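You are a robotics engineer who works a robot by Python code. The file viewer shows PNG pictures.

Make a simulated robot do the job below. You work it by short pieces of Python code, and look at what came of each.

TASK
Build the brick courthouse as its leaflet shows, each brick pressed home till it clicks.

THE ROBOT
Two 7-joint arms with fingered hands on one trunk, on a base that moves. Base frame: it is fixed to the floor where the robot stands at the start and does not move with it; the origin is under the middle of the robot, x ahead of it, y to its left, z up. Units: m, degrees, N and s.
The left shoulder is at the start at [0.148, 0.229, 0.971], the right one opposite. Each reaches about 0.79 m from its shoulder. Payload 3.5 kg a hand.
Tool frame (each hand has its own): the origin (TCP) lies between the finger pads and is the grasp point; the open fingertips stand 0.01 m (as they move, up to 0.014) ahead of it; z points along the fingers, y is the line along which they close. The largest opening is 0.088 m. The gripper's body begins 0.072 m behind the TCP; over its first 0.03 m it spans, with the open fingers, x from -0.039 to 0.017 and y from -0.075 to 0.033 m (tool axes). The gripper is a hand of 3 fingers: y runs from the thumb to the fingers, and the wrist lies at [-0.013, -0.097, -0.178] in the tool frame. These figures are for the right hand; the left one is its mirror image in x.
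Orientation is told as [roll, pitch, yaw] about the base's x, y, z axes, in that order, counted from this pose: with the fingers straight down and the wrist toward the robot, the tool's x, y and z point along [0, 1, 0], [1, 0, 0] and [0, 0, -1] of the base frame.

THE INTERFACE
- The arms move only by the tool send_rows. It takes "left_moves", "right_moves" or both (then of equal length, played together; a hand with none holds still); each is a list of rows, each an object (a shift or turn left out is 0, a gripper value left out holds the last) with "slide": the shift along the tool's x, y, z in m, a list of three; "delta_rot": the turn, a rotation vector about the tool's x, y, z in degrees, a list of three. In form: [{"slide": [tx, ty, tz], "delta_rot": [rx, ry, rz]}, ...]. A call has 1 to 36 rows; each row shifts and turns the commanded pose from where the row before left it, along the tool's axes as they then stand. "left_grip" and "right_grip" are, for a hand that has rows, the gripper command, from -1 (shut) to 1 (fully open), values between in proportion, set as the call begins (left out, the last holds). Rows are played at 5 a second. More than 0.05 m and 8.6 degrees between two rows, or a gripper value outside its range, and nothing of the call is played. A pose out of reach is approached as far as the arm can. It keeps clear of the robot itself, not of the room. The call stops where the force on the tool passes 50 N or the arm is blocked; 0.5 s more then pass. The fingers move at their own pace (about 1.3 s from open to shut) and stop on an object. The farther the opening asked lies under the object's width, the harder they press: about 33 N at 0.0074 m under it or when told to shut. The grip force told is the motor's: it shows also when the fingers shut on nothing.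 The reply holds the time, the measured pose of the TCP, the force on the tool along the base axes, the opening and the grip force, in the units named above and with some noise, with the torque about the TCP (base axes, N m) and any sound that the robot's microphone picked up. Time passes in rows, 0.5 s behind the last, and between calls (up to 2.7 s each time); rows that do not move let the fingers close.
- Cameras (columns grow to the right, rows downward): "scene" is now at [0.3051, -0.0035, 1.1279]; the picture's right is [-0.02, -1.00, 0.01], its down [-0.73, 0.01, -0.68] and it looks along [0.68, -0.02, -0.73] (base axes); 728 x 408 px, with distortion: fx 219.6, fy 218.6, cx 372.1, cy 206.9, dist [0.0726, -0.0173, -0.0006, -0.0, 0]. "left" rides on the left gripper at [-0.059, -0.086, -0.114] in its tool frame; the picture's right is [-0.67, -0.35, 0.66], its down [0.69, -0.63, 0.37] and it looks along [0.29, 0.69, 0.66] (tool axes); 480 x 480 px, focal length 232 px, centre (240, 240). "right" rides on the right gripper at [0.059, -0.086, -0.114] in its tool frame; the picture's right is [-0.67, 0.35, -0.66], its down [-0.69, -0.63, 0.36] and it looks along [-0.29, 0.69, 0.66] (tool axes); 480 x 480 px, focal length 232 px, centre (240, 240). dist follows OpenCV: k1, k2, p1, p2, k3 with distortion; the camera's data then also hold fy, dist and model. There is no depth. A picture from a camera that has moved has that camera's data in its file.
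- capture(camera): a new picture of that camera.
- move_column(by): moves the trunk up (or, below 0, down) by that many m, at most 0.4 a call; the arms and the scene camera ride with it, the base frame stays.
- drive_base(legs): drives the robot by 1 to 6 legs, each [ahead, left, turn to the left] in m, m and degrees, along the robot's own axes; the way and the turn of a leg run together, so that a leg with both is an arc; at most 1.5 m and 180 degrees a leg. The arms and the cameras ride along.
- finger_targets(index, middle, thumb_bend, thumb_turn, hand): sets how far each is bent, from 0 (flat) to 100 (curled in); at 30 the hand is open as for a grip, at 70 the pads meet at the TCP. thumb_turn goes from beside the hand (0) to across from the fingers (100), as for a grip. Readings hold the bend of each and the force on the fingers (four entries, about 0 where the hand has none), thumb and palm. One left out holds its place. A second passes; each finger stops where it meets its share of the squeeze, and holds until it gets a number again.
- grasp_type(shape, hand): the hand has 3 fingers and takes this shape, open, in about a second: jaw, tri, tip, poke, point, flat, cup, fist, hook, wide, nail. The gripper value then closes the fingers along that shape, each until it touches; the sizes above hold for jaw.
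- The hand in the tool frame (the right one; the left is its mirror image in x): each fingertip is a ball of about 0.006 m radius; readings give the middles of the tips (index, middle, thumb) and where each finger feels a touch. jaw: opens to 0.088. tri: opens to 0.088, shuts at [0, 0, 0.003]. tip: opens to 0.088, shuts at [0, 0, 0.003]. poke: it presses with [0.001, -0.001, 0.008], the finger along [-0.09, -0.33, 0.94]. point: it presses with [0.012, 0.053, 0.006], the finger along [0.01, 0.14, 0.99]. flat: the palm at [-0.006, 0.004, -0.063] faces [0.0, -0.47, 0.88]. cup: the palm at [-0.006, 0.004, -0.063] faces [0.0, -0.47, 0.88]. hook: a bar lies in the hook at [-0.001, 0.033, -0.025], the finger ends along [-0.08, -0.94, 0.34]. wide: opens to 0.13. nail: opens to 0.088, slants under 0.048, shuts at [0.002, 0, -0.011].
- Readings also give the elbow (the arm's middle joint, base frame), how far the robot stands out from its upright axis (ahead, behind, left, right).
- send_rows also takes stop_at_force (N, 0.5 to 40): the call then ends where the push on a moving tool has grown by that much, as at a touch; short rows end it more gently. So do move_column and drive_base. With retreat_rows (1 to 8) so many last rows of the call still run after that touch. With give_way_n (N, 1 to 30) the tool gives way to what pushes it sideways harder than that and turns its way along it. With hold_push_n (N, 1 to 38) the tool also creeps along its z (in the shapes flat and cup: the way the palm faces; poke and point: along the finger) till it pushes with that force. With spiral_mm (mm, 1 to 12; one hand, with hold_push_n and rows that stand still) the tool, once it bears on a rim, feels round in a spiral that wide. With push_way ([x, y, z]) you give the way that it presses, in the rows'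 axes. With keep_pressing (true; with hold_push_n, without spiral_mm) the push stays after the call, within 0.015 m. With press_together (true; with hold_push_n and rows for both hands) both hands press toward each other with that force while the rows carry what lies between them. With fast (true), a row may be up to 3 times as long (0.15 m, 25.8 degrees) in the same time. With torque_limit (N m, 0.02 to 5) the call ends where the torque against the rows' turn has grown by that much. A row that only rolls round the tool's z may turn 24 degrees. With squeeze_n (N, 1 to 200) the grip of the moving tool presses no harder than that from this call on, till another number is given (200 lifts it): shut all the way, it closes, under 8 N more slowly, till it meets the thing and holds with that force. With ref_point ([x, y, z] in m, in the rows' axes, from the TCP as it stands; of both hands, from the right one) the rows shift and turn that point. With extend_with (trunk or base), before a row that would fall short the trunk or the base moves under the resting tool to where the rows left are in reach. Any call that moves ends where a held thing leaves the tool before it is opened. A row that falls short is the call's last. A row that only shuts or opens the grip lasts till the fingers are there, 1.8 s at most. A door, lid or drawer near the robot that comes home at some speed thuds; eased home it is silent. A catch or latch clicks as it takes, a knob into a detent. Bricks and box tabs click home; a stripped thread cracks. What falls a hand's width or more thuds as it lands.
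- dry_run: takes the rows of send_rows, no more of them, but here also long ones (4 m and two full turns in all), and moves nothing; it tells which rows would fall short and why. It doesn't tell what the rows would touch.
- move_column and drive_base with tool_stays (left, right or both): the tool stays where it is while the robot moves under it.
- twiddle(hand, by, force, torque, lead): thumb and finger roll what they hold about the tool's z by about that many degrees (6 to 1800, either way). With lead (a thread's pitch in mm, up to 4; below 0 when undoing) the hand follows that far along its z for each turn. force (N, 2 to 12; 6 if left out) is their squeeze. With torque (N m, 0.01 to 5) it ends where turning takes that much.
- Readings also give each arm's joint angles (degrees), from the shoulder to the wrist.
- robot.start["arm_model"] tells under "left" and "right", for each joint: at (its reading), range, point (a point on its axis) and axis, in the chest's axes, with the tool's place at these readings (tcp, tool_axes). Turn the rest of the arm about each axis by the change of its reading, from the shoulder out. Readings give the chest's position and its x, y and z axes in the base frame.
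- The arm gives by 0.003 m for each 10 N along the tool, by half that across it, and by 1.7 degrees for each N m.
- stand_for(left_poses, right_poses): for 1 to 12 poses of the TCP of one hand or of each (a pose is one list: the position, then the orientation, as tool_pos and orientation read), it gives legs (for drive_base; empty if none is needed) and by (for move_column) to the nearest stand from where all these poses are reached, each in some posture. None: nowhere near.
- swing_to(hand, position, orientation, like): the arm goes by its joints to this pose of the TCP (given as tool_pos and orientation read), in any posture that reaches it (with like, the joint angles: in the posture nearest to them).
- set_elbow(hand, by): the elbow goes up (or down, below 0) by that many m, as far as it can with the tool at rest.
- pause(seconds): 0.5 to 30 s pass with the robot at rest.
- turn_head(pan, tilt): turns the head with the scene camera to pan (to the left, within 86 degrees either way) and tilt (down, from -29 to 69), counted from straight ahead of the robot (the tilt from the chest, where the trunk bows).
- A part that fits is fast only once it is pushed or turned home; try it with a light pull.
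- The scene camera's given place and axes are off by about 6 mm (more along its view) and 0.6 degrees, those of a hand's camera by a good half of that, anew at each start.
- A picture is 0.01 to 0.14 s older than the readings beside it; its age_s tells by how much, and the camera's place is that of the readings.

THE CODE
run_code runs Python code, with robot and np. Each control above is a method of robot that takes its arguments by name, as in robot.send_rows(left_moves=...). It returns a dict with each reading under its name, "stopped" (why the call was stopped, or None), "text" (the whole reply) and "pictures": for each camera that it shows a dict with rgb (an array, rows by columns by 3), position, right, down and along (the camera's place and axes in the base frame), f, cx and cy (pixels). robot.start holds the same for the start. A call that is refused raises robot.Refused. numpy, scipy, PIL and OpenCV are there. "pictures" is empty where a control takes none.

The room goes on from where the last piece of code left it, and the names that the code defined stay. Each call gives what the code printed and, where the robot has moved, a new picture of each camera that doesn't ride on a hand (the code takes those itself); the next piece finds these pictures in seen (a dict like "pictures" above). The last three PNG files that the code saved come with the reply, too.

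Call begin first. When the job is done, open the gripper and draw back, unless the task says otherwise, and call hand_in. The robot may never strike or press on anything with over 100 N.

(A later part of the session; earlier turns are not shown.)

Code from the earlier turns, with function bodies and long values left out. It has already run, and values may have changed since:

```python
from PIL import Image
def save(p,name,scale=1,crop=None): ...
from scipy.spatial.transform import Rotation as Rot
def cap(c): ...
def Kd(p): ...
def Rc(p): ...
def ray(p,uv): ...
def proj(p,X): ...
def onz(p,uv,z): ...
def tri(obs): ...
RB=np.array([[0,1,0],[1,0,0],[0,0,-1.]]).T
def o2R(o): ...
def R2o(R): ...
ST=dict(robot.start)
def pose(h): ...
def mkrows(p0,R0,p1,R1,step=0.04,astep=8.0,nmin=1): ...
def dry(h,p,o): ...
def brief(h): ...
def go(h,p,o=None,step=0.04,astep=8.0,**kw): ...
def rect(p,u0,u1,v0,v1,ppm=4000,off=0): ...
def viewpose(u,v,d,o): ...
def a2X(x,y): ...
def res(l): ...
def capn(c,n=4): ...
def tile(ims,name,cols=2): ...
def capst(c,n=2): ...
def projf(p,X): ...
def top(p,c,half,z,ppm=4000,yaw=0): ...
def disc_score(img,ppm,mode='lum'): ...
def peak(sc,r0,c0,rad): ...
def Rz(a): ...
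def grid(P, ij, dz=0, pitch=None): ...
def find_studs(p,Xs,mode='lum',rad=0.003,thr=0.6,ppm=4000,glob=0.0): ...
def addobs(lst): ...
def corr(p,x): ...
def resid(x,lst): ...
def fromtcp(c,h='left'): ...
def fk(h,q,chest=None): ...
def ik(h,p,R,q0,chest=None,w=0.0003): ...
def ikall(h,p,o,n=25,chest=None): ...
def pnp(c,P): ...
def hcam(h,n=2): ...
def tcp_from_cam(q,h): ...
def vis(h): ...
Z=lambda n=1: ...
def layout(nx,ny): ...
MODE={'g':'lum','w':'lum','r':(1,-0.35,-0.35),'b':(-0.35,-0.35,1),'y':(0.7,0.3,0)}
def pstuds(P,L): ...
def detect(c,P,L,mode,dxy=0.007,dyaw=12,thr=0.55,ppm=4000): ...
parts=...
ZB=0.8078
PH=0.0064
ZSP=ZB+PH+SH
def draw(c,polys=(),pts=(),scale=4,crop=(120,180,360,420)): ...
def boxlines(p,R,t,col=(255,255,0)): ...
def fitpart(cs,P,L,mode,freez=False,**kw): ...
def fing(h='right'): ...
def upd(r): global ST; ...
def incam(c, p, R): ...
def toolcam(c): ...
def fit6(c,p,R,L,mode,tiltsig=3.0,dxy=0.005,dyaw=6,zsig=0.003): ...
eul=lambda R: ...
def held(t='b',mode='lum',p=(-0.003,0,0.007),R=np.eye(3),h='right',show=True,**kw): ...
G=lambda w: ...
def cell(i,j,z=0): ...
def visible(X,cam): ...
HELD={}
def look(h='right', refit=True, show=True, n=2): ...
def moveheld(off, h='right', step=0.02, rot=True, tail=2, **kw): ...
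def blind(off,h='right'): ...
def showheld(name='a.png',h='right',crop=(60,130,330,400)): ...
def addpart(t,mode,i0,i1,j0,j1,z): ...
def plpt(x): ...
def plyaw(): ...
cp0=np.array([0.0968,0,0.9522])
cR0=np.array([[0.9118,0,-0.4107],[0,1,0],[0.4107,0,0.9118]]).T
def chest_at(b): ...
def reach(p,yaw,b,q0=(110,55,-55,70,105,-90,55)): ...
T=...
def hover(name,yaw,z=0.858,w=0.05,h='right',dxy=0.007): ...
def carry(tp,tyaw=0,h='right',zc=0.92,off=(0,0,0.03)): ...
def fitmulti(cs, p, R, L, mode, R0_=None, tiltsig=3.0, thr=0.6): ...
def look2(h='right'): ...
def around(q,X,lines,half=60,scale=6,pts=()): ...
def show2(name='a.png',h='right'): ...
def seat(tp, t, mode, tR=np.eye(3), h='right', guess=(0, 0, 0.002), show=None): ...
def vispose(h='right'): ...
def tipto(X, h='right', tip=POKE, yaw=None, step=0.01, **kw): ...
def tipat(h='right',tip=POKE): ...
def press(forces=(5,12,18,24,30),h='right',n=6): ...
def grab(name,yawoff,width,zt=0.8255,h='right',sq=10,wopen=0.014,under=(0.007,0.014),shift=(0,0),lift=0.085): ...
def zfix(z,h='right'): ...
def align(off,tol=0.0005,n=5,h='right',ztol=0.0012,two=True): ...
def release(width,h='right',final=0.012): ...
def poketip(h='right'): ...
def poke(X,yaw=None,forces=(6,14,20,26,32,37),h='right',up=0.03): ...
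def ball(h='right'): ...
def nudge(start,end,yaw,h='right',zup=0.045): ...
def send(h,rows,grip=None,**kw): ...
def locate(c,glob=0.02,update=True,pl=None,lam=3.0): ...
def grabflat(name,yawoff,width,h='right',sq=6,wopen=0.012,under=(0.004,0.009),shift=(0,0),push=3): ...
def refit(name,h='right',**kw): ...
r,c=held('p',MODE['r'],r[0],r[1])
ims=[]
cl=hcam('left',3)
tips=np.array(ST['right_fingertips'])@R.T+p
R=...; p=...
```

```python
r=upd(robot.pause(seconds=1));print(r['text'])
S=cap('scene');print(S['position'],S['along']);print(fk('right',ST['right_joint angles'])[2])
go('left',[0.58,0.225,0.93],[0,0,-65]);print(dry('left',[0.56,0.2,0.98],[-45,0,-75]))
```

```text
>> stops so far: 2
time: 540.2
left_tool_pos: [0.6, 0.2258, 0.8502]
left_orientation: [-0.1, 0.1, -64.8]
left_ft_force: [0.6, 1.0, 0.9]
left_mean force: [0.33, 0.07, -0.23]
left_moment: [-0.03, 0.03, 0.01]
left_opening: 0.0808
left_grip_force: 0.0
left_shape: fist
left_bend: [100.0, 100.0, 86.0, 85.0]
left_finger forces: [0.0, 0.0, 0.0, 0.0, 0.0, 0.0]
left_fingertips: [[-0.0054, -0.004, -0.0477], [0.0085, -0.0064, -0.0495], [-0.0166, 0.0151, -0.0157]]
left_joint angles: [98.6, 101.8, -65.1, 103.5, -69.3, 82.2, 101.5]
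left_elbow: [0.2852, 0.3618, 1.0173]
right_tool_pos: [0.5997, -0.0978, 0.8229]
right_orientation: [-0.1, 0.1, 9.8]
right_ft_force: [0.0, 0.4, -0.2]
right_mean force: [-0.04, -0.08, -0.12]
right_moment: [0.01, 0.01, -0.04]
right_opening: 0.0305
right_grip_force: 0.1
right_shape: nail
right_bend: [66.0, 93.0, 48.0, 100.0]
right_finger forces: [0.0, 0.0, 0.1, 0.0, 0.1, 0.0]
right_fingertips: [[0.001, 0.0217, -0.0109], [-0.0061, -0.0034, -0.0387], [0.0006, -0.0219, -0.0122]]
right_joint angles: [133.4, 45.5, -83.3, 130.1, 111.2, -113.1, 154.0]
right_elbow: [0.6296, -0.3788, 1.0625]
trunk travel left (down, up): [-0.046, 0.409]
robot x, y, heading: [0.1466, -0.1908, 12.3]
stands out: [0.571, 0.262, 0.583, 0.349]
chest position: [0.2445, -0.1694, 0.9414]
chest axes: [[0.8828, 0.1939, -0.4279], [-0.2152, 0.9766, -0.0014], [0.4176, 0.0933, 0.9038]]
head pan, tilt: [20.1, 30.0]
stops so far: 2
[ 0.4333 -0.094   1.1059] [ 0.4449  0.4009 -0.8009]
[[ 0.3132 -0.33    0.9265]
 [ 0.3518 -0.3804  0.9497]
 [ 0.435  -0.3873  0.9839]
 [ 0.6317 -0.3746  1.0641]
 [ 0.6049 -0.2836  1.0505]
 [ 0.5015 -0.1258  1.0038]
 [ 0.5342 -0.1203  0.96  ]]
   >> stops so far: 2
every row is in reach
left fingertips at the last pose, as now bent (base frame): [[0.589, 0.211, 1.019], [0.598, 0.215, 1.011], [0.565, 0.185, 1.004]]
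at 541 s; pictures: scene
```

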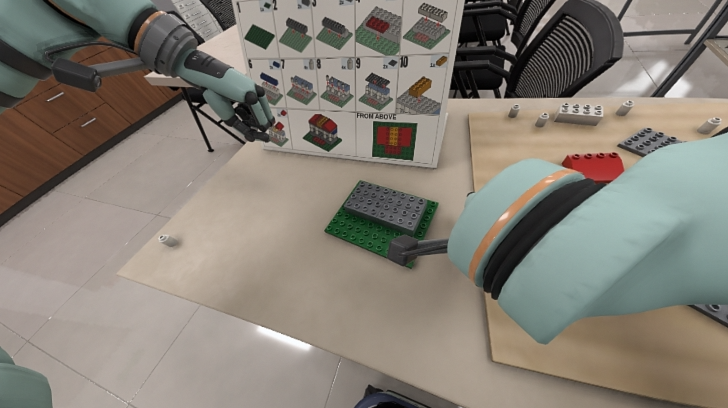

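```python
_upd=upd
def upd(r):
    global ST
    for k in [k for k in ST if k.endswith('_touch') or 'mean force' in k or 'heard' in k]: ST.pop(k)
    for k,v in r.items():
        if k!='pictures': ST[k]=v
    extra=[l for l in r['text'].split('\n') if l and l!='stops so far: %d'%NSTOP[0] and not any(l.startswith(s) for s in('time','left_','right_','trunk','robot x','stands out','chest','head pan','right joints','left joints'))]
    if extra: print('   >>',' | '.join(extra))
    return r
NSTOP=[2]
HEADC=cR0.T@(np.array([0.243,0,1.19])-cp0)
def headpos(): return np.array(ST['chest position'])+np.array(ST['chest axes']).T@HEADC
def wrist(h,p,R): return np.array(p)+R@np.array([-0.013 if h=='right' else 0.013,-0.097,-0.178])
def headgap(h,rows):
    p,R=pose(h);d0=np.linalg.norm(wrist(h,p,R)-headpos());ds=[]
    for r in rows:
        p=p+R@np.array(r.get('slide',[0,0,0]));R=R@Rot.from_rotvec(r.get('delta_rot',[0,0,0]),degrees=True).as_matrix();ds.append(np.linalg.norm(wrist(h,p,R)-headpos()))
    return d0,min(ds)
def send(h,rows,grip=None,**kw):
    d0,d=headgap(h,rows)
    if d<0.205 and d<d0-0.002: raise RuntimeError(f'wrist would come {d:.3f} from the head')
    a={h+'_moves':rows}
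    if grip is not None:a[h+'_grip']=grip
    r=upd(robot.send_rows(**a,**kw))
    if 'out of reach' in r['text'] or 'blocked' in r['text']: raise RuntimeError('short: '+brief(h))
    return r
print(headpos(),np.linalg.norm(wrist('right',[0.6,-0.1,0.91],o2R([0,0,10]))-headpos()))
r=upd(robot.move_column(by=0.08));print(r['stopped'],ST['chest position'],ST['chest axes'],ST['trunk travel left (down, up)'],headpos());print(brief('right'));print(brief('left'))
for k,v in T.items():print(k,ik('right',np.array(v[0]),o2R([0,0,v[1]]),(110,55,-55,70,105,-90,55),w=0.003)[1:],np.linalg.norm(wrist('right',v[0],o2R([0,0,v[1]]))-headpos()))
```

```text
[ 0.3823 -0.1392  1.1918] 0.16233481179533496
None [0.2004, -0.1793, 1.046] [[0.939, 0.2065, -0.275], [-0.2152, 0.9766, -0.0015], [0.2683, 0.0606, 0.9614]] [-0.133, 0.321] [ 0.3082 -0.1552  1.3024]
right p=[ 0.6007 -0.0972  0.9023] o=[0.1, 0.5, 9.7] F=[-0.8, 0.6, 0.1] M=[-0.02, -0.01, -0.01] open=0.0304 gf=0.0 j=[131.6, 42.5, -99.3, 122.8, 98.1, -89.5, 141.8] stop=None
left p=[0.5811 0.2246 1.0086] o=[-0.2, -0.1, -65.2] F=[-1.0, 0.5, 0.6] M=[0.01, 0.01, 0.01] open=0.0808 gf=0.0 j=[81.5, 89.6, -43.8, 92.1, -82.6, 100.0, 100.2] stop=None
G2 (np.float64(6.401736056319221e-06), np.float64(63.53491341631447)) 0.5422534621830815
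G1 (np.float64(2.326675236978367e-05), np.float64(44.65224598062491)) 0.5086614832449295
G4 (np.float64(8.317041240168323e-05), np.float64(7.039789404766907)) 0.4867377298623979
W1 (np.float64(4.935129234771997e-05), np.float64(27.984506971608734)) 0.6164636969765367
B1 (np.float64(5.4758275274763575e-06), np.float64(68.1147093982737)) 0.6474064414988153
B2 (np.float64(5.0104754124077395e-06), np.float64(57.530501919984154)) 0.6995158812633697
R3 (np.float64(0.0091588481940764), np.float64(9.682524199791946)) 0.6599479666692112
S2 (np.float64(0.02053324969749953), np.float64(9.330106573890507)) 0.7501099139935672
R6 (np.float64(3.571018115594667e-05), np.float64(19.238175747222527)) 0.5736912202161186
pl0 (np.float64(3.622079507034716e-05), np.float64(30.138141786902793)) 0.35736462583730794
pl90 (np.float64(7.444185510039232e-06), np.float64(42.17842228901406)) 0.42009181678542473
at 543 s; pictures: scene
```

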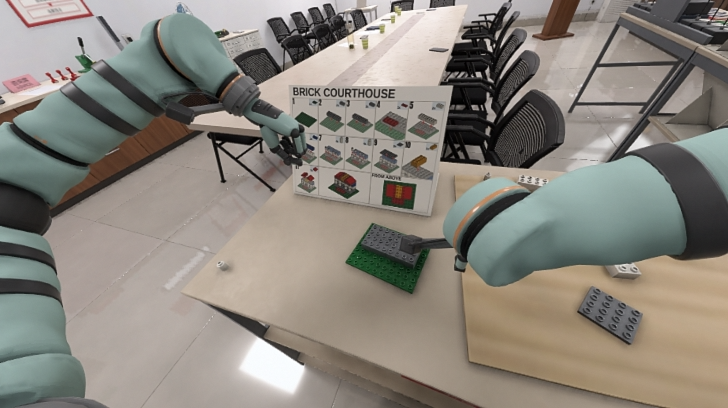

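```python
go('left',[0.60,0.225,0.85],[0,0,-65],step=0.03);print(brief('left'),ST['left_elbow'])
go('right',[0.66,-0.165,0.86],[0,0,-25],grip=G(0.05));send('right',Z(3))
parts['RP']=('p','r',[0.683,-0.166,ZSP,62]);P,c=refit('RP',dxy=0.02,dyaw=10)
Image.fromarray(draw(c,boxlines(P[:3],Rz(P[3]),'p'),crop=(80,140,360,420))).save('d.png');print(brief('right'),fing())
```

```text
left p=[0.6001 0.2261 0.8529] o=[0.1, 0.3, -65.1] F=[0.2, 0.5, 0.3] M=[0.0, -0.01, -0.02] open=0.0808 gf=0.1 j=[64.2, 83.5, -46.8, 93.8, -81.9, 78.8, 99.2] stop=None [0.281, 0.3532, 1.0418]
fit (array([ 0.6833, -0.1645,  0.8177, 62.2367]), [8], 0.12786614821204037) [ 0.66   -0.1655  0.8615]
right p=[ 0.66   -0.1655  0.8615] o=[-0.1, 0.0, -25.2] F=[0.3, 0.7, -0.1] M=[0.01, 0.04, -0.01] open=0.0492 gf=0.0 j=[132.1, 41.7, -112.4, 115.5, 107.9, -95.0, 165.8] stop=None ff=[0.0, 0.1, 0.0, 0.0, 0.0, 0.0] tips=[[-0.0001, 0.0313, -0.01], [-0.0061, -0.0034, -0.0387], [-0.0003, -0.031, -0.01]] touch=None
at 547 s; pictures: scene, d.png
```

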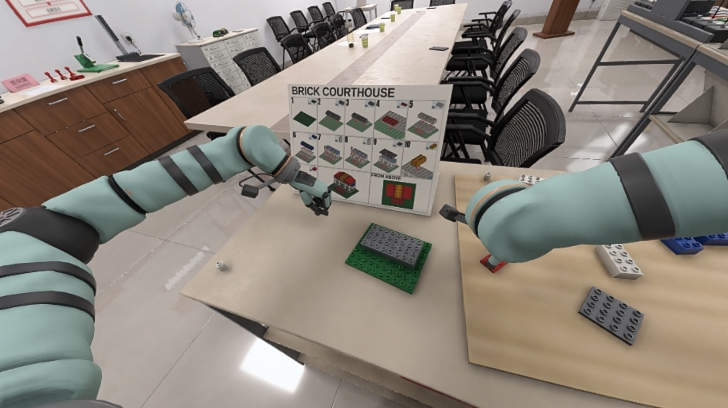

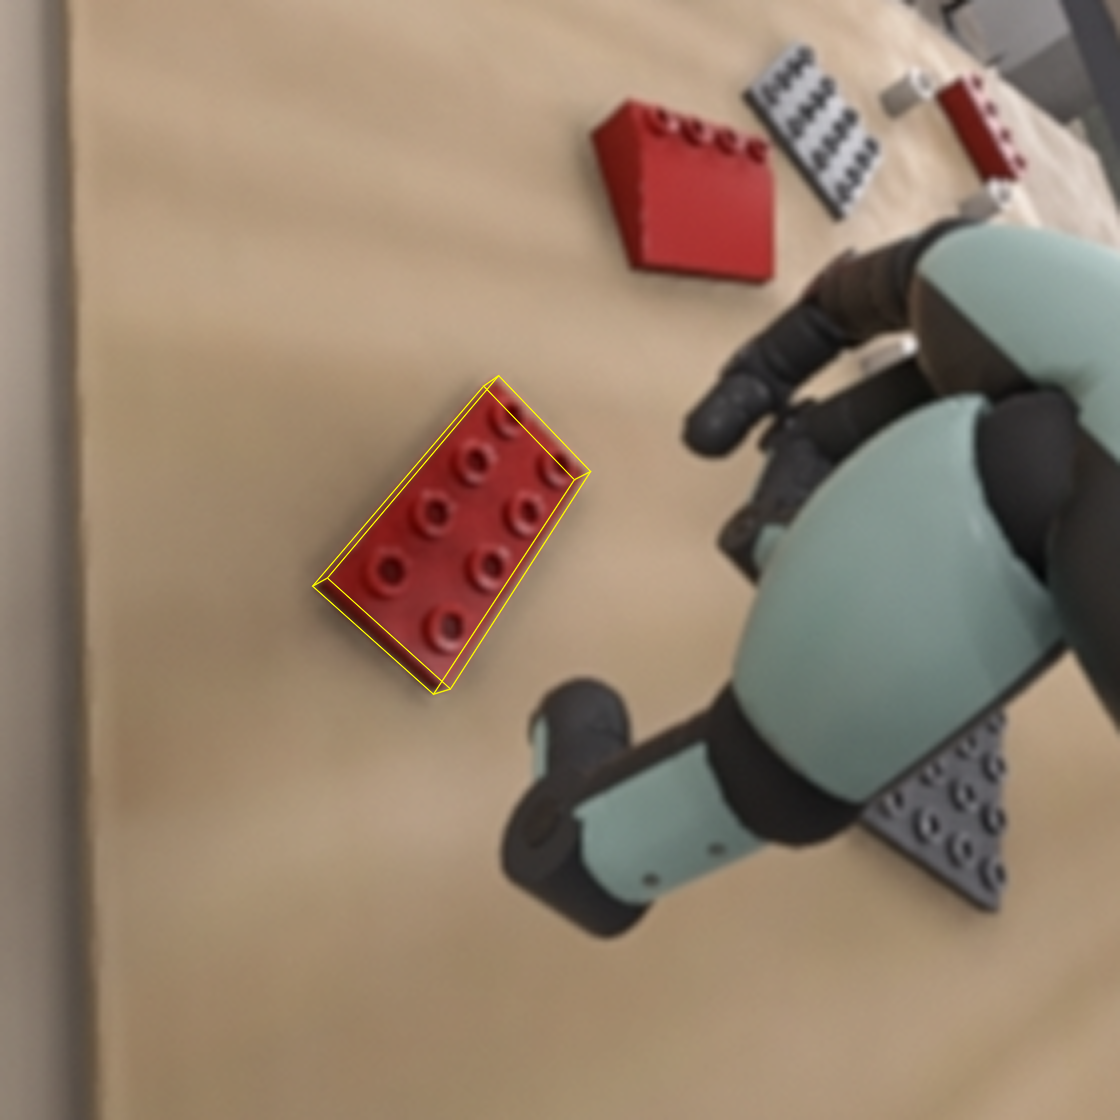

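```python
print(dry('right',[P[0],P[1],0.811],[0,0,P[3]-90]).split('\n')[0])
def over(name,yawoff,zs,tol=0.0007,h='right',shift=(0,0),mid=True):
    P=np.array(parts[name][2])
    def tgt(P):
        t=np.array(ST[h+'_fingertips']);m=(t[0]+t[2])/2 if mid else np.zeros(3);R=o2R([0,0,P[3]+yawoff])
        return P[:2]+Rz(P[3])[:2,:2]@np.array(shift)-(R@m)[:2]
    for z in zs:
        go(h,[*tgt(P),z],[0,0,P[3]+yawoff],step=0.005);send(h,Z(3));P,c=refit(name,h,dxy=0.004,dyaw=4)
    for k in range(4):
        d=tgt(P)-c['tp'][:2]
        if np.linalg.norm(d)<tol:break
        go(h,c['tp']+np.r_[d*0.9,0]);send(h,Z(2));P,c=refit(name,h,dxy=0.004,dyaw=4)
    U=c['R']@RB.T;p0=U.T@(P[:3]-c['tp']);R0_=U.T@Rz(P[3]);print('part in hand frame',(p0*1000).round(1),eul(R0_));return p0,R0_
send('right',Z(3),grip=G(0.051));print(fing())
p0,R0_=over('RP',-90,(0.83,0.8165))
send('right',Z(8),hold_push_n=2);print(brief('right'));r,c=held('p',MODE['r'],p0+[0,0,0.005],R0_)
Image.fromarray(draw(c,boxlines(r[0],r[1],'p'),crop=(80,140,360,420))).save('d.png')
```

```text
every row is in reach
ff=[0.0, 0.0, 0.1, 0.1, 0.0, 0.0] tips=[[0.0001, 0.0321, -0.0085], [-0.0061, -0.0034, -0.0387], [-0.0002, -0.0322, -0.0105]] touch=None
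fit (array([ 0.6817, -0.165 ,  0.8177, 62.4915]), [6], 0.21910963640889075) [ 0.6825 -0.1614  0.8281]
fit (array([ 0.6831, -0.1663,  0.8177, 62.6541]), [7], 0.40181566574603944) [ 0.683  -0.1653  0.8173]
fit (array([ 0.6826, -0.1655,  0.8177, 63.1465]), [6], 0.42671298763680343) [ 0.6815 -0.1655  0.8163]
part in hand frame [-0.1  0.5  1.4] [ 0.2   0.2  89.89]
right p=[ 0.6818 -0.1649  0.8121] o=[0.2, -0.2, -27.4] F=[0.5, 0.6, 0.2] M=[-0.01, -0.04, 0.0] open=0.0502 gf=0.0 j=[125.3, 38.2, -114.6, 109.3, 101.6, -92.4, 166.8] stop=None
held (array([ 0.0017, -0.0002,  0.0046]), array([-0.96,  0.61, 90.36]), 6, 0.2) open 0.0502 gf 0.0 ff=[0.9, 0.0, 0.1, 0.1, 0.3, 0.0] tips=[[0.0001, 0.0321, -0.0085], [-0.0061, -0.0034, -0.0387], [-0.0002, -0.0322, -0.0105]] touch=[[0.003, 0.0316, -0.0016], None, [-0.0033, -0.0288, -0.0017]]
at 555 s; pictures: scene, d.png
```

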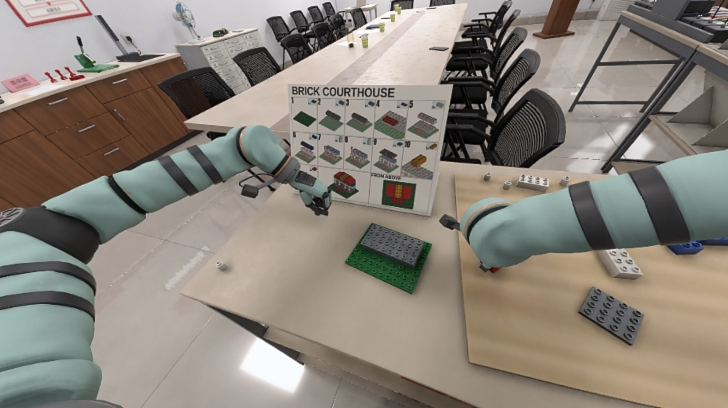

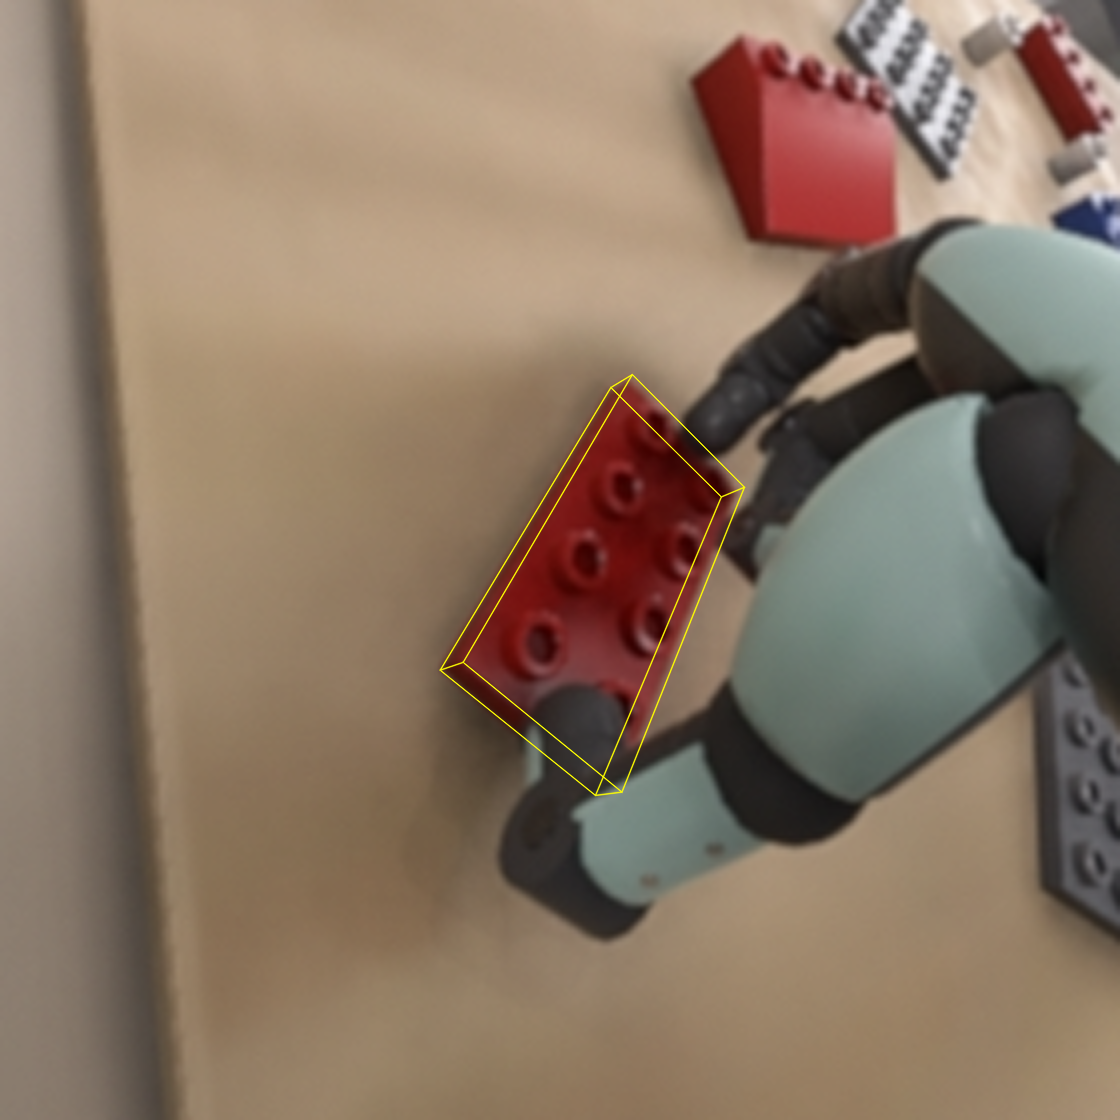

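```python
send('right',Z(3),grip=G(0.046),squeeze_n=5,hold_push_n=3);print(brief('right'),fing())
send('right',Z(3),grip=G(0.041),squeeze_n=5,hold_push_n=3);print(brief('right'));r,c=held('p',MODE['r'],r[0],r[1])
rr=send('right',[{'slide':[0,0,-0.002]}]*4+Z(2));print(brief('right'));r2,c=held('p',MODE['r'],r[0],r[1])
upd(robot.pause(seconds=2));r2,c=held('p',MODE['r'],r[0],r[1])
Image.fromarray(draw(c,boxlines(r2[0],r2[1],'p') if r2 else [],crop=(80,140,360,420))).save('d.png')
```

```text
right p=[ 0.6812 -0.164   0.8109] o=[0.2, -0.2, -27.4] F=[-0.3, -0.7, 2.4] M=[-0.04, -0.04, -0.02] open=0.0437 gf=2.6 j=[125.1, 38.0, -114.7, 109.3, 101.5, -92.3, 167.0] stop=None ff=[7.4, 0.1, 0.0, 0.0, 4.7, 0.0] tips=[[-0.0006, 0.0279, -0.01], [-0.0065, -0.0028, -0.047], [-0.0008, -0.0292, -0.0107]] touch=[[0.0011, 0.0272, -0.006], None, [0.0019, -0.0253, -0.0062]]
right p=[ 0.6827 -0.1656  0.8107] o=[0.2, -0.2, -27.4] F=[-0.3, 0.0, 2.0] M=[0.01, -0.01, -0.03] open=0.044 gf=5.0 j=[125.1, 38.1, -114.7, 109.3, 101.4, -92.3, 166.8] stop=None
held (array([ 0.003 , -0.0008,  0.006 ]), array([-1.45, -0.97, 88.69]), 5, 0.26) open 0.044 gf 5.0 ff=[10.7, 0.0, 0.0, 0.1, 7.6, 0.0] tips=[[0.0004, 0.0287, -0.0109], [-0.0065, -0.0028, -0.047], [0.0003, -0.0278, -0.0113]] touch=[[-0.0001, 0.0274, -0.0055], None, [0.0025, -0.0248, -0.0062]]
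right p=[ 0.6823 -0.1647  0.8179] o=[-0.4, 0.1, -28.0] F=[-0.2, 0.7, -0.2] M=[0.02, 0.02, 0.0] open=0.0431 gf=5.0 j=[126.0, 38.3, -114.4, 109.0, 103.4, -92.7, 166.1] stop=None
held (array([ 0.0029, -0.0004,  0.0064]), array([-0.12, -1.66, 88.78]), 5, 0.25) open 0.0431 gf 5.0 ff=[15.4, 0.0, 0.0, 0.1, 6.6, 0.1] tips=[[0.0002, 0.0284, -0.0104], [-0.0065, -0.0028, -0.047], [0.0002, -0.0265, -0.0111]] touch=[[0.0, 0.0277, -0.0048], None, [0.0015, -0.0239, -0.0052]]
held (array([ 0.0032, -0.0005,  0.0061]), array([-0.33, -1.91, 88.95]), 5, 0.25) open 0.0431 gf 5.1 ff=[15.5, 0.1, 0.1, 0.1, 6.5, 0.1] tips=[[0.0002, 0.0284, -0.0104], [-0.0065, -0.0028, -0.047], [0.0002, -0.0265, -0.0111]] touch=[[-0.0003, 0.0269, -0.0057], None, [0.0011, -0.0245, -0.0047]]
at 560 s; pictures: scene, d.png
```

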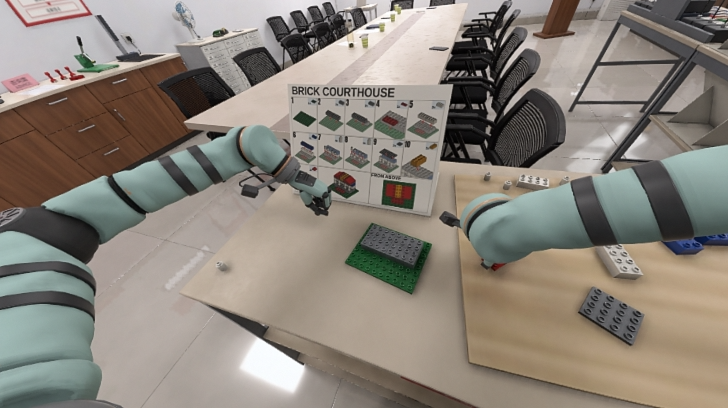

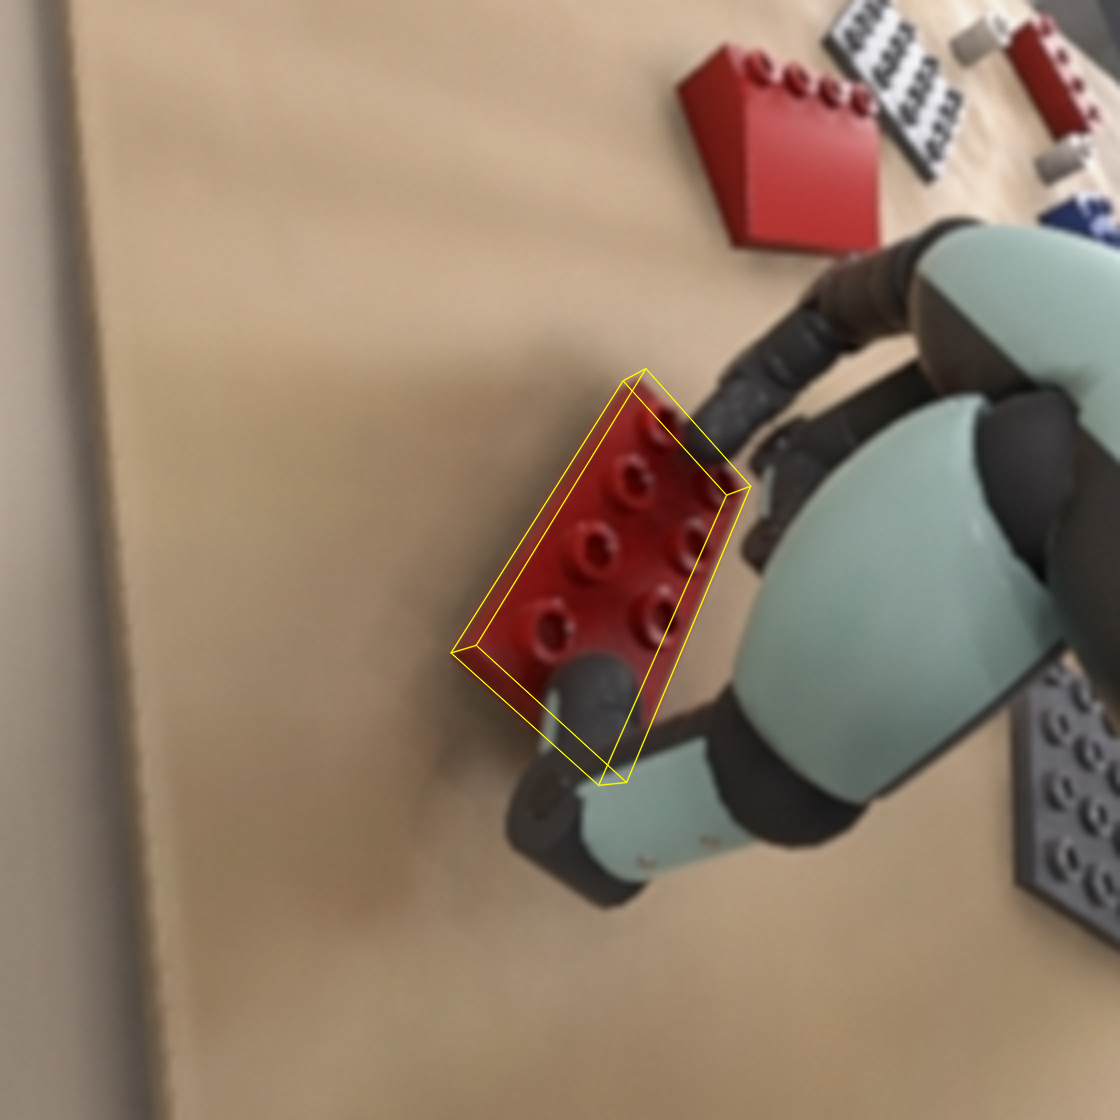

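```python
HELD['right']=dict(t='p',mode=MODE['r'],p=r2[0],R=r2[1],name='RP')
send('right',[{'slide':[0,0,-0.008]}]*5)
if carry(cell(4.5,1.5,PH),180,zc=0.865,off=(-0.005,0,0.03)):
    look2();moveheld([-0.003,0,0.015],step=0.005);look2();show2('b.png');print(fing())
```

```text
>> stopped in row 4 (right hand): the held thing left the tool; the commanded pose is now the measured one
STOP stopped in row 4 (right hand): the held thing left the tool; the commanded pose is now the measured one
right p=[0.5567 0.0346 0.8388] o=[-2.4, 0.3, 93.1] F=[0.3, 0.3, -0.1] M=[0.02, -0.03, 0.01] open=0.0416 gf=0.1 j=[114.4, 31.0, -92.1, 101.0, 94.9, -42.5, 30.1] stop=None
err mm [-7.2 -1.5 28.7] deg [ 0.52 -0.31 -0.06] | hand [ 3.2 -0.5  6.1] [-0.33 -1.91 88.95] HELD FIT FAILED | plate [0.5961 0.0405 0.8099] [-0.44 -0.19  2.11] n=40 e=0.17
  two views: err mm [-9.2 -1.9 29.1] deg [ 0.52 -0.31 -0.06] n=[0, 1] e=0.00 (left plate n=50 e=0.20)
err mm [-2.8  0.5 15.3] deg [0.03 0.21 0.03] | hand [ 3.2 -0.5  6.1] [-0.33 -1.91 88.95] HELD FIT FAILED | plate [0.595  0.0398 0.8105] [-0.27  0.09  2.02] n=37 e=0.22
Traceback (most recent call last):
  File "code84", line 5, in <module>
    look2();moveheld([-0.003,0,0.015],step=0.005);look2();show2('b.png');print(fing())
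                                                  ~~~~~^^
  File "code48", line 23, in look2
    r=fitmulti([qr,ql],H['pp'],H['Rp'],LAY[H['t']],H['mode']);H['ql']=ql;H['qr']=qr
  File "code48", line 15, in fitmulti
    s=least_squares(f,np.zeros(6),loss='soft_l1',f_scale=0.2,x_scale=[1e-3]*3+[1e-2]*3)
  File "code48", line 13, in f
    return np.r_[np.concatenate([projf(c,R2@l+p+x[:3])-uv for c,l,uv in O]),Rot.from_matrix(R2@R0_.T).as_rotvec()/np.radians(tiltsig)*0.1]
                 ~~~~~~~~~~~~~~^^^^^^^^^^^^^^^^^^^^^^^^^^^^^^^^^^^^^^^^^^^^
ValueError: need at least one array to concatenate
at 568 s; pictures: scene
```

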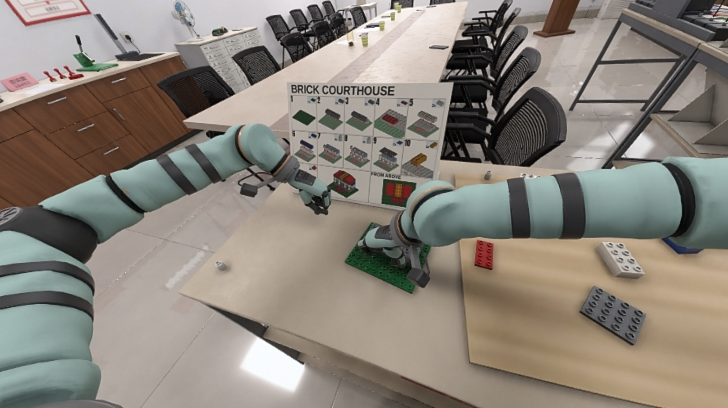

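```python
_send2=send
CARRY=[False]
def send(h,rows,grip=None,**kw):
    r=_send2(h,rows,grip,**kw)
    if CARRY[0] and r['stopped'] and 'left the tool' in r['stopped']: CARRY[0]=False;raise RuntimeError('part lost: '+brief(h))
    return r
send('right',[{'slide':[0,0,-0.015]}]*4)
go('right',[0.65,-0.15,0.87],[0,0,10],grip=G(0.051));send('right',Z(3))
c=hcam('right');img,X=top(c,(0.68,-0.15),0.06,ZSP,4000);Image.fromarray(img).save('d.png')
parts['RP']=('p','r',[0.68,-0.145,ZSP,100]);P,c=refit('RP',dxy=0.025,dyaw=30)
```

```text
fit (array([ 0.6818, -0.1397,  0.8177, 98.7283]), [8], 0.18859426190095485) [ 0.6504 -0.1512  0.871 ]
at 573 s; pictures: scene, d.png
```

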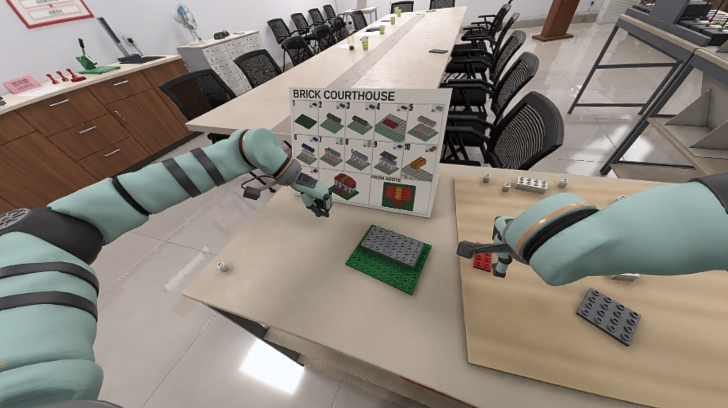

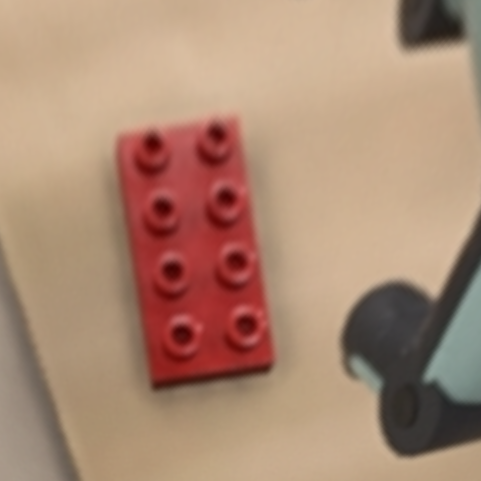

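```python
p0,R0_=over('RP',-90,(0.83,0.8165))
send('right',Z(10),hold_push_n=3);print(brief('right'));r,c=held('p',MODE['r'],p0+[0,0,0.005],R0_)
send('right',Z(4),grip=G(0.0445),squeeze_n=200,hold_push_n=3);print(brief('right'));r,c=held('p',MODE['r'],r[0],r[1])
rr=send('right',[{'slide':[0,0,-0.001]}]*5+Z(2));print(brief('right'));r2,c=held('p',MODE['r'],r[0],r[1])
for k in range(3):
    if rr['stopped']:break
    rr=send('right',([{'slide':[0.006,0,0],'delta_rot':[0,0,3]}]*3+[{'slide':[-0.006,0,0],'delta_rot':[0,0,-3]}]*3)*2+Z(2));r2,c=held('p',MODE['r'],r[0],r[1])
print(brief('right'))
```

```text
fit (array([ 0.6814, -0.14  ,  0.8177, 98.6848]), [6], 0.191779142504071) [ 0.6819 -0.1383  0.8294]
fit (array([ 0.6818, -0.1391,  0.8177, 98.9235]), [6], 0.31278303993907847) [ 0.6817 -0.1392  0.8167]
fit (array([ 0.6819, -0.1391,  0.8177, 99.4742]), [7], 0.45267542283832274) [ 0.6817 -0.1392  0.8168]
fit (array([ 0.6819, -0.1391,  0.8177, 99.4243]), [7], 0.44611555075231923) [ 0.6817 -0.1392  0.8168]
fit (array([ 0.6808, -0.1396,  0.8177, 99.6488]), [6], 0.21491677473611603) [ 0.682  -0.1392  0.8164]
fit (array([ 0.6807, -0.1395,  0.8177, 99.7226]), [6], 0.2194792783513201) [ 0.682  -0.1392  0.8164]
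part in hand frame [-1.3 -0.1  1.3] [ 0.1   0.2  91.02]
right p=[ 0.6824 -0.1399  0.8124] o=[0.2, 0.0, 8.7] F=[0.0, -0.8, 3.8] M=[-0.01, 0.06, -0.04] open=0.0507 gf=0.1 j=[119.4, 45.7, -110.6, 114.8, 76.0, -75.4, 134.1] stop=None
held (array([-0.0023,  0.001 ,  0.0073]), array([ 0.19, -2.45, 90.3 ]), 6, 0.23) open 0.0507 gf 0.1 ff=[0.2, 0.0, 0.1, 0.0, 2.5, 0.0] tips=[[0.0002, 0.0312, -0.0088], [-0.0072, -0.0045, -0.0404], [-0.0007, -0.0316, -0.0102]] touch=[None, None, [-0.003, -0.029, -0.0022]]
   >> stopped in row 4 (right hand): the held thing left the tool; the commanded pose is now the measured one
right p=[ 0.6821 -0.1404  0.8127] o=[0.1, -0.4, 8.6] F=[-1.6, -0.3, 3.5] M=[-0.03, -0.09, -0.04] open=0.0447 gf=0.1 j=[119.4, 45.7, -110.6, 115.0, 75.7, -75.6, 134.5] stop=stopped in row 4 (right hand): the held thing left the tool; the commanded pose is now the measured one
held (array([ 0.0037, -0.0008,  0.0054]), array([ 0.51, -0.84, 90.61]), 4, 0.12) open 0.0447 gf 0.1 ff=[7.8, 0.0, 0.0, 0.1, 0.1, 0.1] tips=[[0.0001, 0.0294, -0.0107], [-0.0072, -0.0045, -0.0404], [0.0009, -0.0291, -0.0106]] touch=[[-0.0015, 0.0259, -0.0047], None, None]
right p=[ 0.6812 -0.1395  0.8167] o=[0.1, -0.1, 8.7] F=[0.0, -0.5, 0.1] M=[-0.02, 0.01, -0.01] open=0.044 gf=0.1 j=[119.9, 46.0, -110.4, 115.1, 76.6, -75.7, 134.1] stop=None
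held (array([ 0.0053, -0.0019,  0.0018]), array([ 0.41, -1.4 , 90.73]), 6, 0.25) open 0.044 gf 0.1 ff=[0.0, 0.0, 0.1, 0.1, 0.1, 0.0] tips=[[0.0, 0.0274, -0.0111], [-0.0065, -0.0037, -0.0396], [0.0009, -0.0291, -0.0106]] touch=None
held (array([ 0.008 , -0.0018,  0.0007]), array([-0.15, -0.8 , 90.4 ]), 5, 0.24) open 0.044 gf 0.0 ff=[0.0, 0.0, 0.1, 0.0, 0.1, 0.1] tips=[[0.0, 0.0274, -0.0111], [-0.0065, -0.0037, -0.0396], [0.0009, -0.0291, -0.0106]] touch=None
held (array([ 0.0107, -0.0021,  0.0001]), array([ 0.08, -1.37, 91.08]), 5, 0.18) open 0.044 gf 0.0 ff=[0.1, 0.0, 0.1, 0.0, 0.0, 0.0] tips=[[0.0, 0.0274, -0.0111], [-0.0065, -0.0037, -0.0396], [0.0009, -0.0291, -0.0106]] touch=None
held (array([ 0.0117, -0.0016,  0.001 ]), array([-0.03, -0.49, 91.16]), 5, 0.3) open 0.044 gf 0.0 ff=[0.1, 0.0, 0.0, 0.0, 0.0, 0.0] tips=[[0.0, 0.0274, -0.0111], [-0.0065, -0.0037, -0.0396], [0.0009, -0.0291, -0.0106]] touch=None
right p=[ 0.6756 -0.1409  0.8164] o=[0.0, -0.5, 8.7] F=[0.4, -0.3, -1.5] M=[0.0, 0.01, -0.04] open=0.044 gf=0.0 j=[118.2, 45.8, -109.6, 115.9, 75.8, -77.5, 135.4] stop=None
at 596 s; pictures: scene
```

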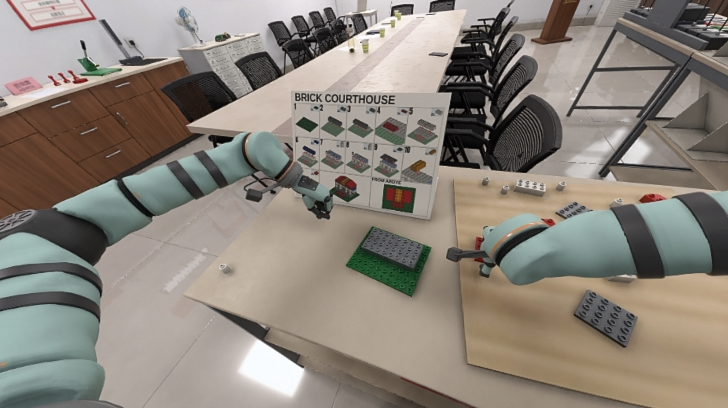

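```python
send('right',[{'slide':[0,0,-0.005]}]*2+[{'slide':[0,0,-0.012]}]*3)
parts['RP']=('p','r',[0.687,-0.139,ZSP,99.5])
go('right',[0.687,-0.155,0.86],[0,0,99],grip=G(0.042));send('right',Z(3));P,c=refit('RP',dxy=0.02,dyaw=8)
im0=draw(c,boxlines(P[:3],Rz(P[3]),'p'),crop=(80,140,360,420),scale=3)
p0,R0_=over('RP',0,(0.83,0.815),tol=0.001)
go('right',pose('right')[0]+[0,0,-0.008],step=0.002,stop_at_force=3)
send('right',Z(10),hold_push_n=3);print(brief('right'));r,c=held('p',MODE['r'],p0+[0,0,0.012],R0_)
tile([im0,draw(c,boxlines(r[0],r[1],'p') if r else [],crop=(80,140,360,420),scale=3)],'d.png')
```

```text
fit (array([ 0.7033, -0.1348,  0.8177, 99.197 ]), [6], 0.1725581012449746) [ 0.6869 -0.154   0.8626]
fit (array([ 0.7019, -0.137 ,  0.8177, 98.9083]), [6], 0.28728650190037824) [ 0.7024 -0.1361  0.8285]
fit (array([ 0.7017, -0.1386,  0.8177, 99.1501]), [6], 0.11047588952599009) [ 0.7029 -0.1366  0.8151]
fit (array([ 0.7026, -0.1375,  0.8177, 99.1248]), [6], 0.13804692381541156) [ 0.7027 -0.1363  0.8154]
part in hand frame [-1.2  0.3  2.3] [-0.   -0.1   0.12]
right p=[ 0.7023 -0.1355  0.8055] o=[0.0, 0.1, 99.0] F=[0.6, 0.7, 4.2] M=[0.1, 0.02, 0.0] open=0.0426 gf=0.0 j=[96.5, 53.5, -87.9, 89.1, 132.4, -50.8, -32.0] stop=None
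held (array([-0.0019,  0.0003,  0.015 ]), array([ 0.19,  0.57, -0.01]), 5, 0.18) open 0.0426 gf 0.0 ff=[0.0, 0.0, 0.1, 0.0, 0.0, 0.0] tips=[[0.0002, 0.0263, -0.0111], [-0.0065, -0.0037, -0.0396], [0.0011, -0.0281, -0.011]] touch=None
at 610 s; pictures: scene, d.png
```

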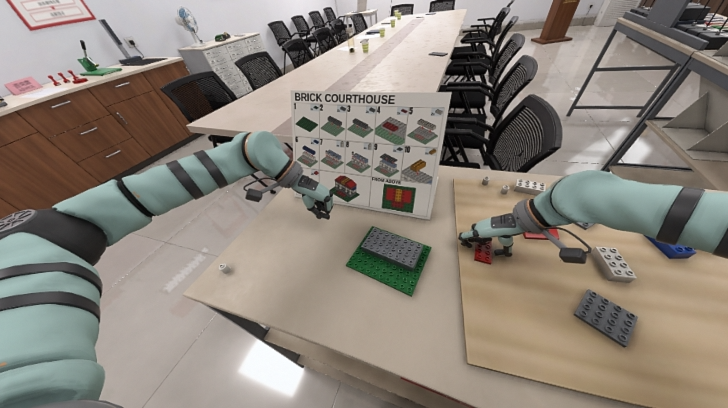

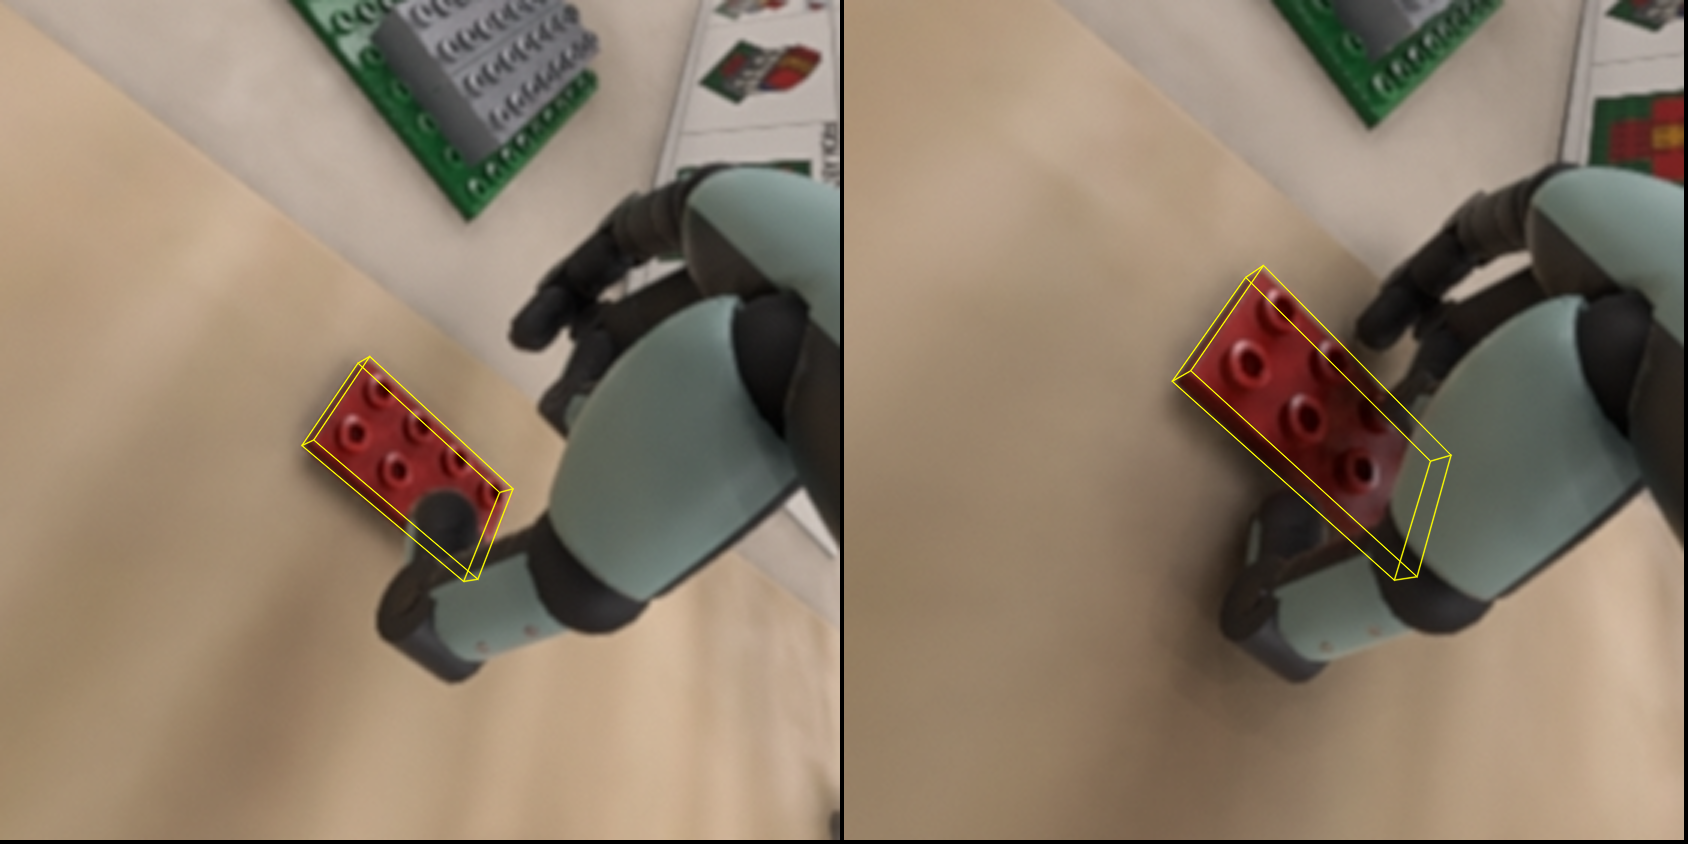

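```python
send('right',Z(6),grip=G(0.020),squeeze_n=5,hold_push_n=3);print(brief('right'));r,c=held('p',MODE['r'],r[0],r[1])
rr=send('right',[{'slide':[0,0,-0.004]}]*2+Z(2));print(brief('right'));r2,c=held('p',MODE['r'],r[0],r[1])
for k in range(2):
    if rr['stopped'] or ST['right_grip_force']<1:break
    rr=send('right',([{'slide':[0.006,0,0],'delta_rot':[0,0,3]}]*3+[{'slide':[-0.006,0,0],'delta_rot':[0,0,-3]}]*3)*2+Z(2));r2,c=held('p',MODE['r'],r[0],r[1])
print(brief('right'))
Image.fromarray(draw(c,boxlines(r2[0],r2[1],'p') if r2 else [],crop=(80,140,360,420),scale=3)).save('d.png')
```

```text
right p=[ 0.7027 -0.1358  0.8053] o=[0.0, 0.1, 99.0] F=[-0.8, -0.7, 8.6] M=[0.14, 0.05, 0.04] open=0.0255 gf=4.9 j=[96.4, 53.4, -87.9, 89.0, 132.5, -50.8, -32.1] stop=None
held (array([-0.0005,  0.0005,  0.0157]), array([ 0.92,  0.43, -0.62]), 6, 0.25) open 0.0255 gf 4.9 ff=[0.0, 0.0, 0.0, 0.1, 0.0, 0.0] tips=[[0.001, 0.0175, -0.0115], [-0.007, -0.0021, -0.0476], [0.002, -0.0192, -0.0129]] touch=None
right p=[ 0.7034 -0.1354  0.811 ] o=[0.0, 0.1, 99.0] F=[-0.6, 0.1, -0.7] M=[-0.01, -0.01, 0.01] open=0.0249 gf=4.8 j=[97.0, 53.8, -87.5, 89.3, 132.9, -51.7, -31.5] stop=None
held (array([-0.0004, -0.0007,  0.015 ]), array([ 0.48,  0.14, -4.11]), 6, 0.17) open 0.0249 gf 4.8 ff=[3.3, 0.1, 0.0, 0.1, 5.5, 0.1] tips=[[0.001, 0.0175, -0.0115], [-0.007, -0.0021, -0.0476], [0.0012, -0.0179, -0.0117]] touch=[[-0.0014, 0.0166, -0.0054], None, [0.0009, -0.0159, -0.0083]]
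held (array([ 0.0003, -0.0004,  0.0141]), array([ 0.58,  3.82, -2.64]), 5, 0.15) open 0.0246 gf 5.4 ff=[2.8, 0.0, 0.0, 0.0, 5.1, 0.1] tips=[[0.0026, 0.0184, -0.0111], [-0.007, -0.0021, -0.0476], [0.0012, -0.0179, -0.0117]] touch=[[0.0008, 0.0167, -0.0063], None, [0.0009, -0.0147, -0.0076]]
held (array([0.0004, 0.0005, 0.0138]), array([-4.29,  5.94, -1.25]), 5, 0.19) open 0.0228 gf 4.8 ff=[7.2, 0.0, 0.0, 0.0, 4.3, 0.0] tips=[[0.0015, 0.0168, -0.0107], [-0.007, -0.0021, -0.0476], [0.0012, -0.0179, -0.0117]] touch=[[0.0, 0.0159, -0.0064], None, [0.003, -0.0152, -0.009]]
right p=[ 0.7037 -0.1401  0.81  ] o=[0.1, -0.1, 99.1] F=[-0.3, -1.6, -0.2] M=[0.0, 0.01, -0.02] open=0.0228 gf=4.8 j=[96.2, 54.3, -87.1, 89.5, 133.1, -51.6, -32.2] stop=None
at 619 s; pictures: scene, d.png
```

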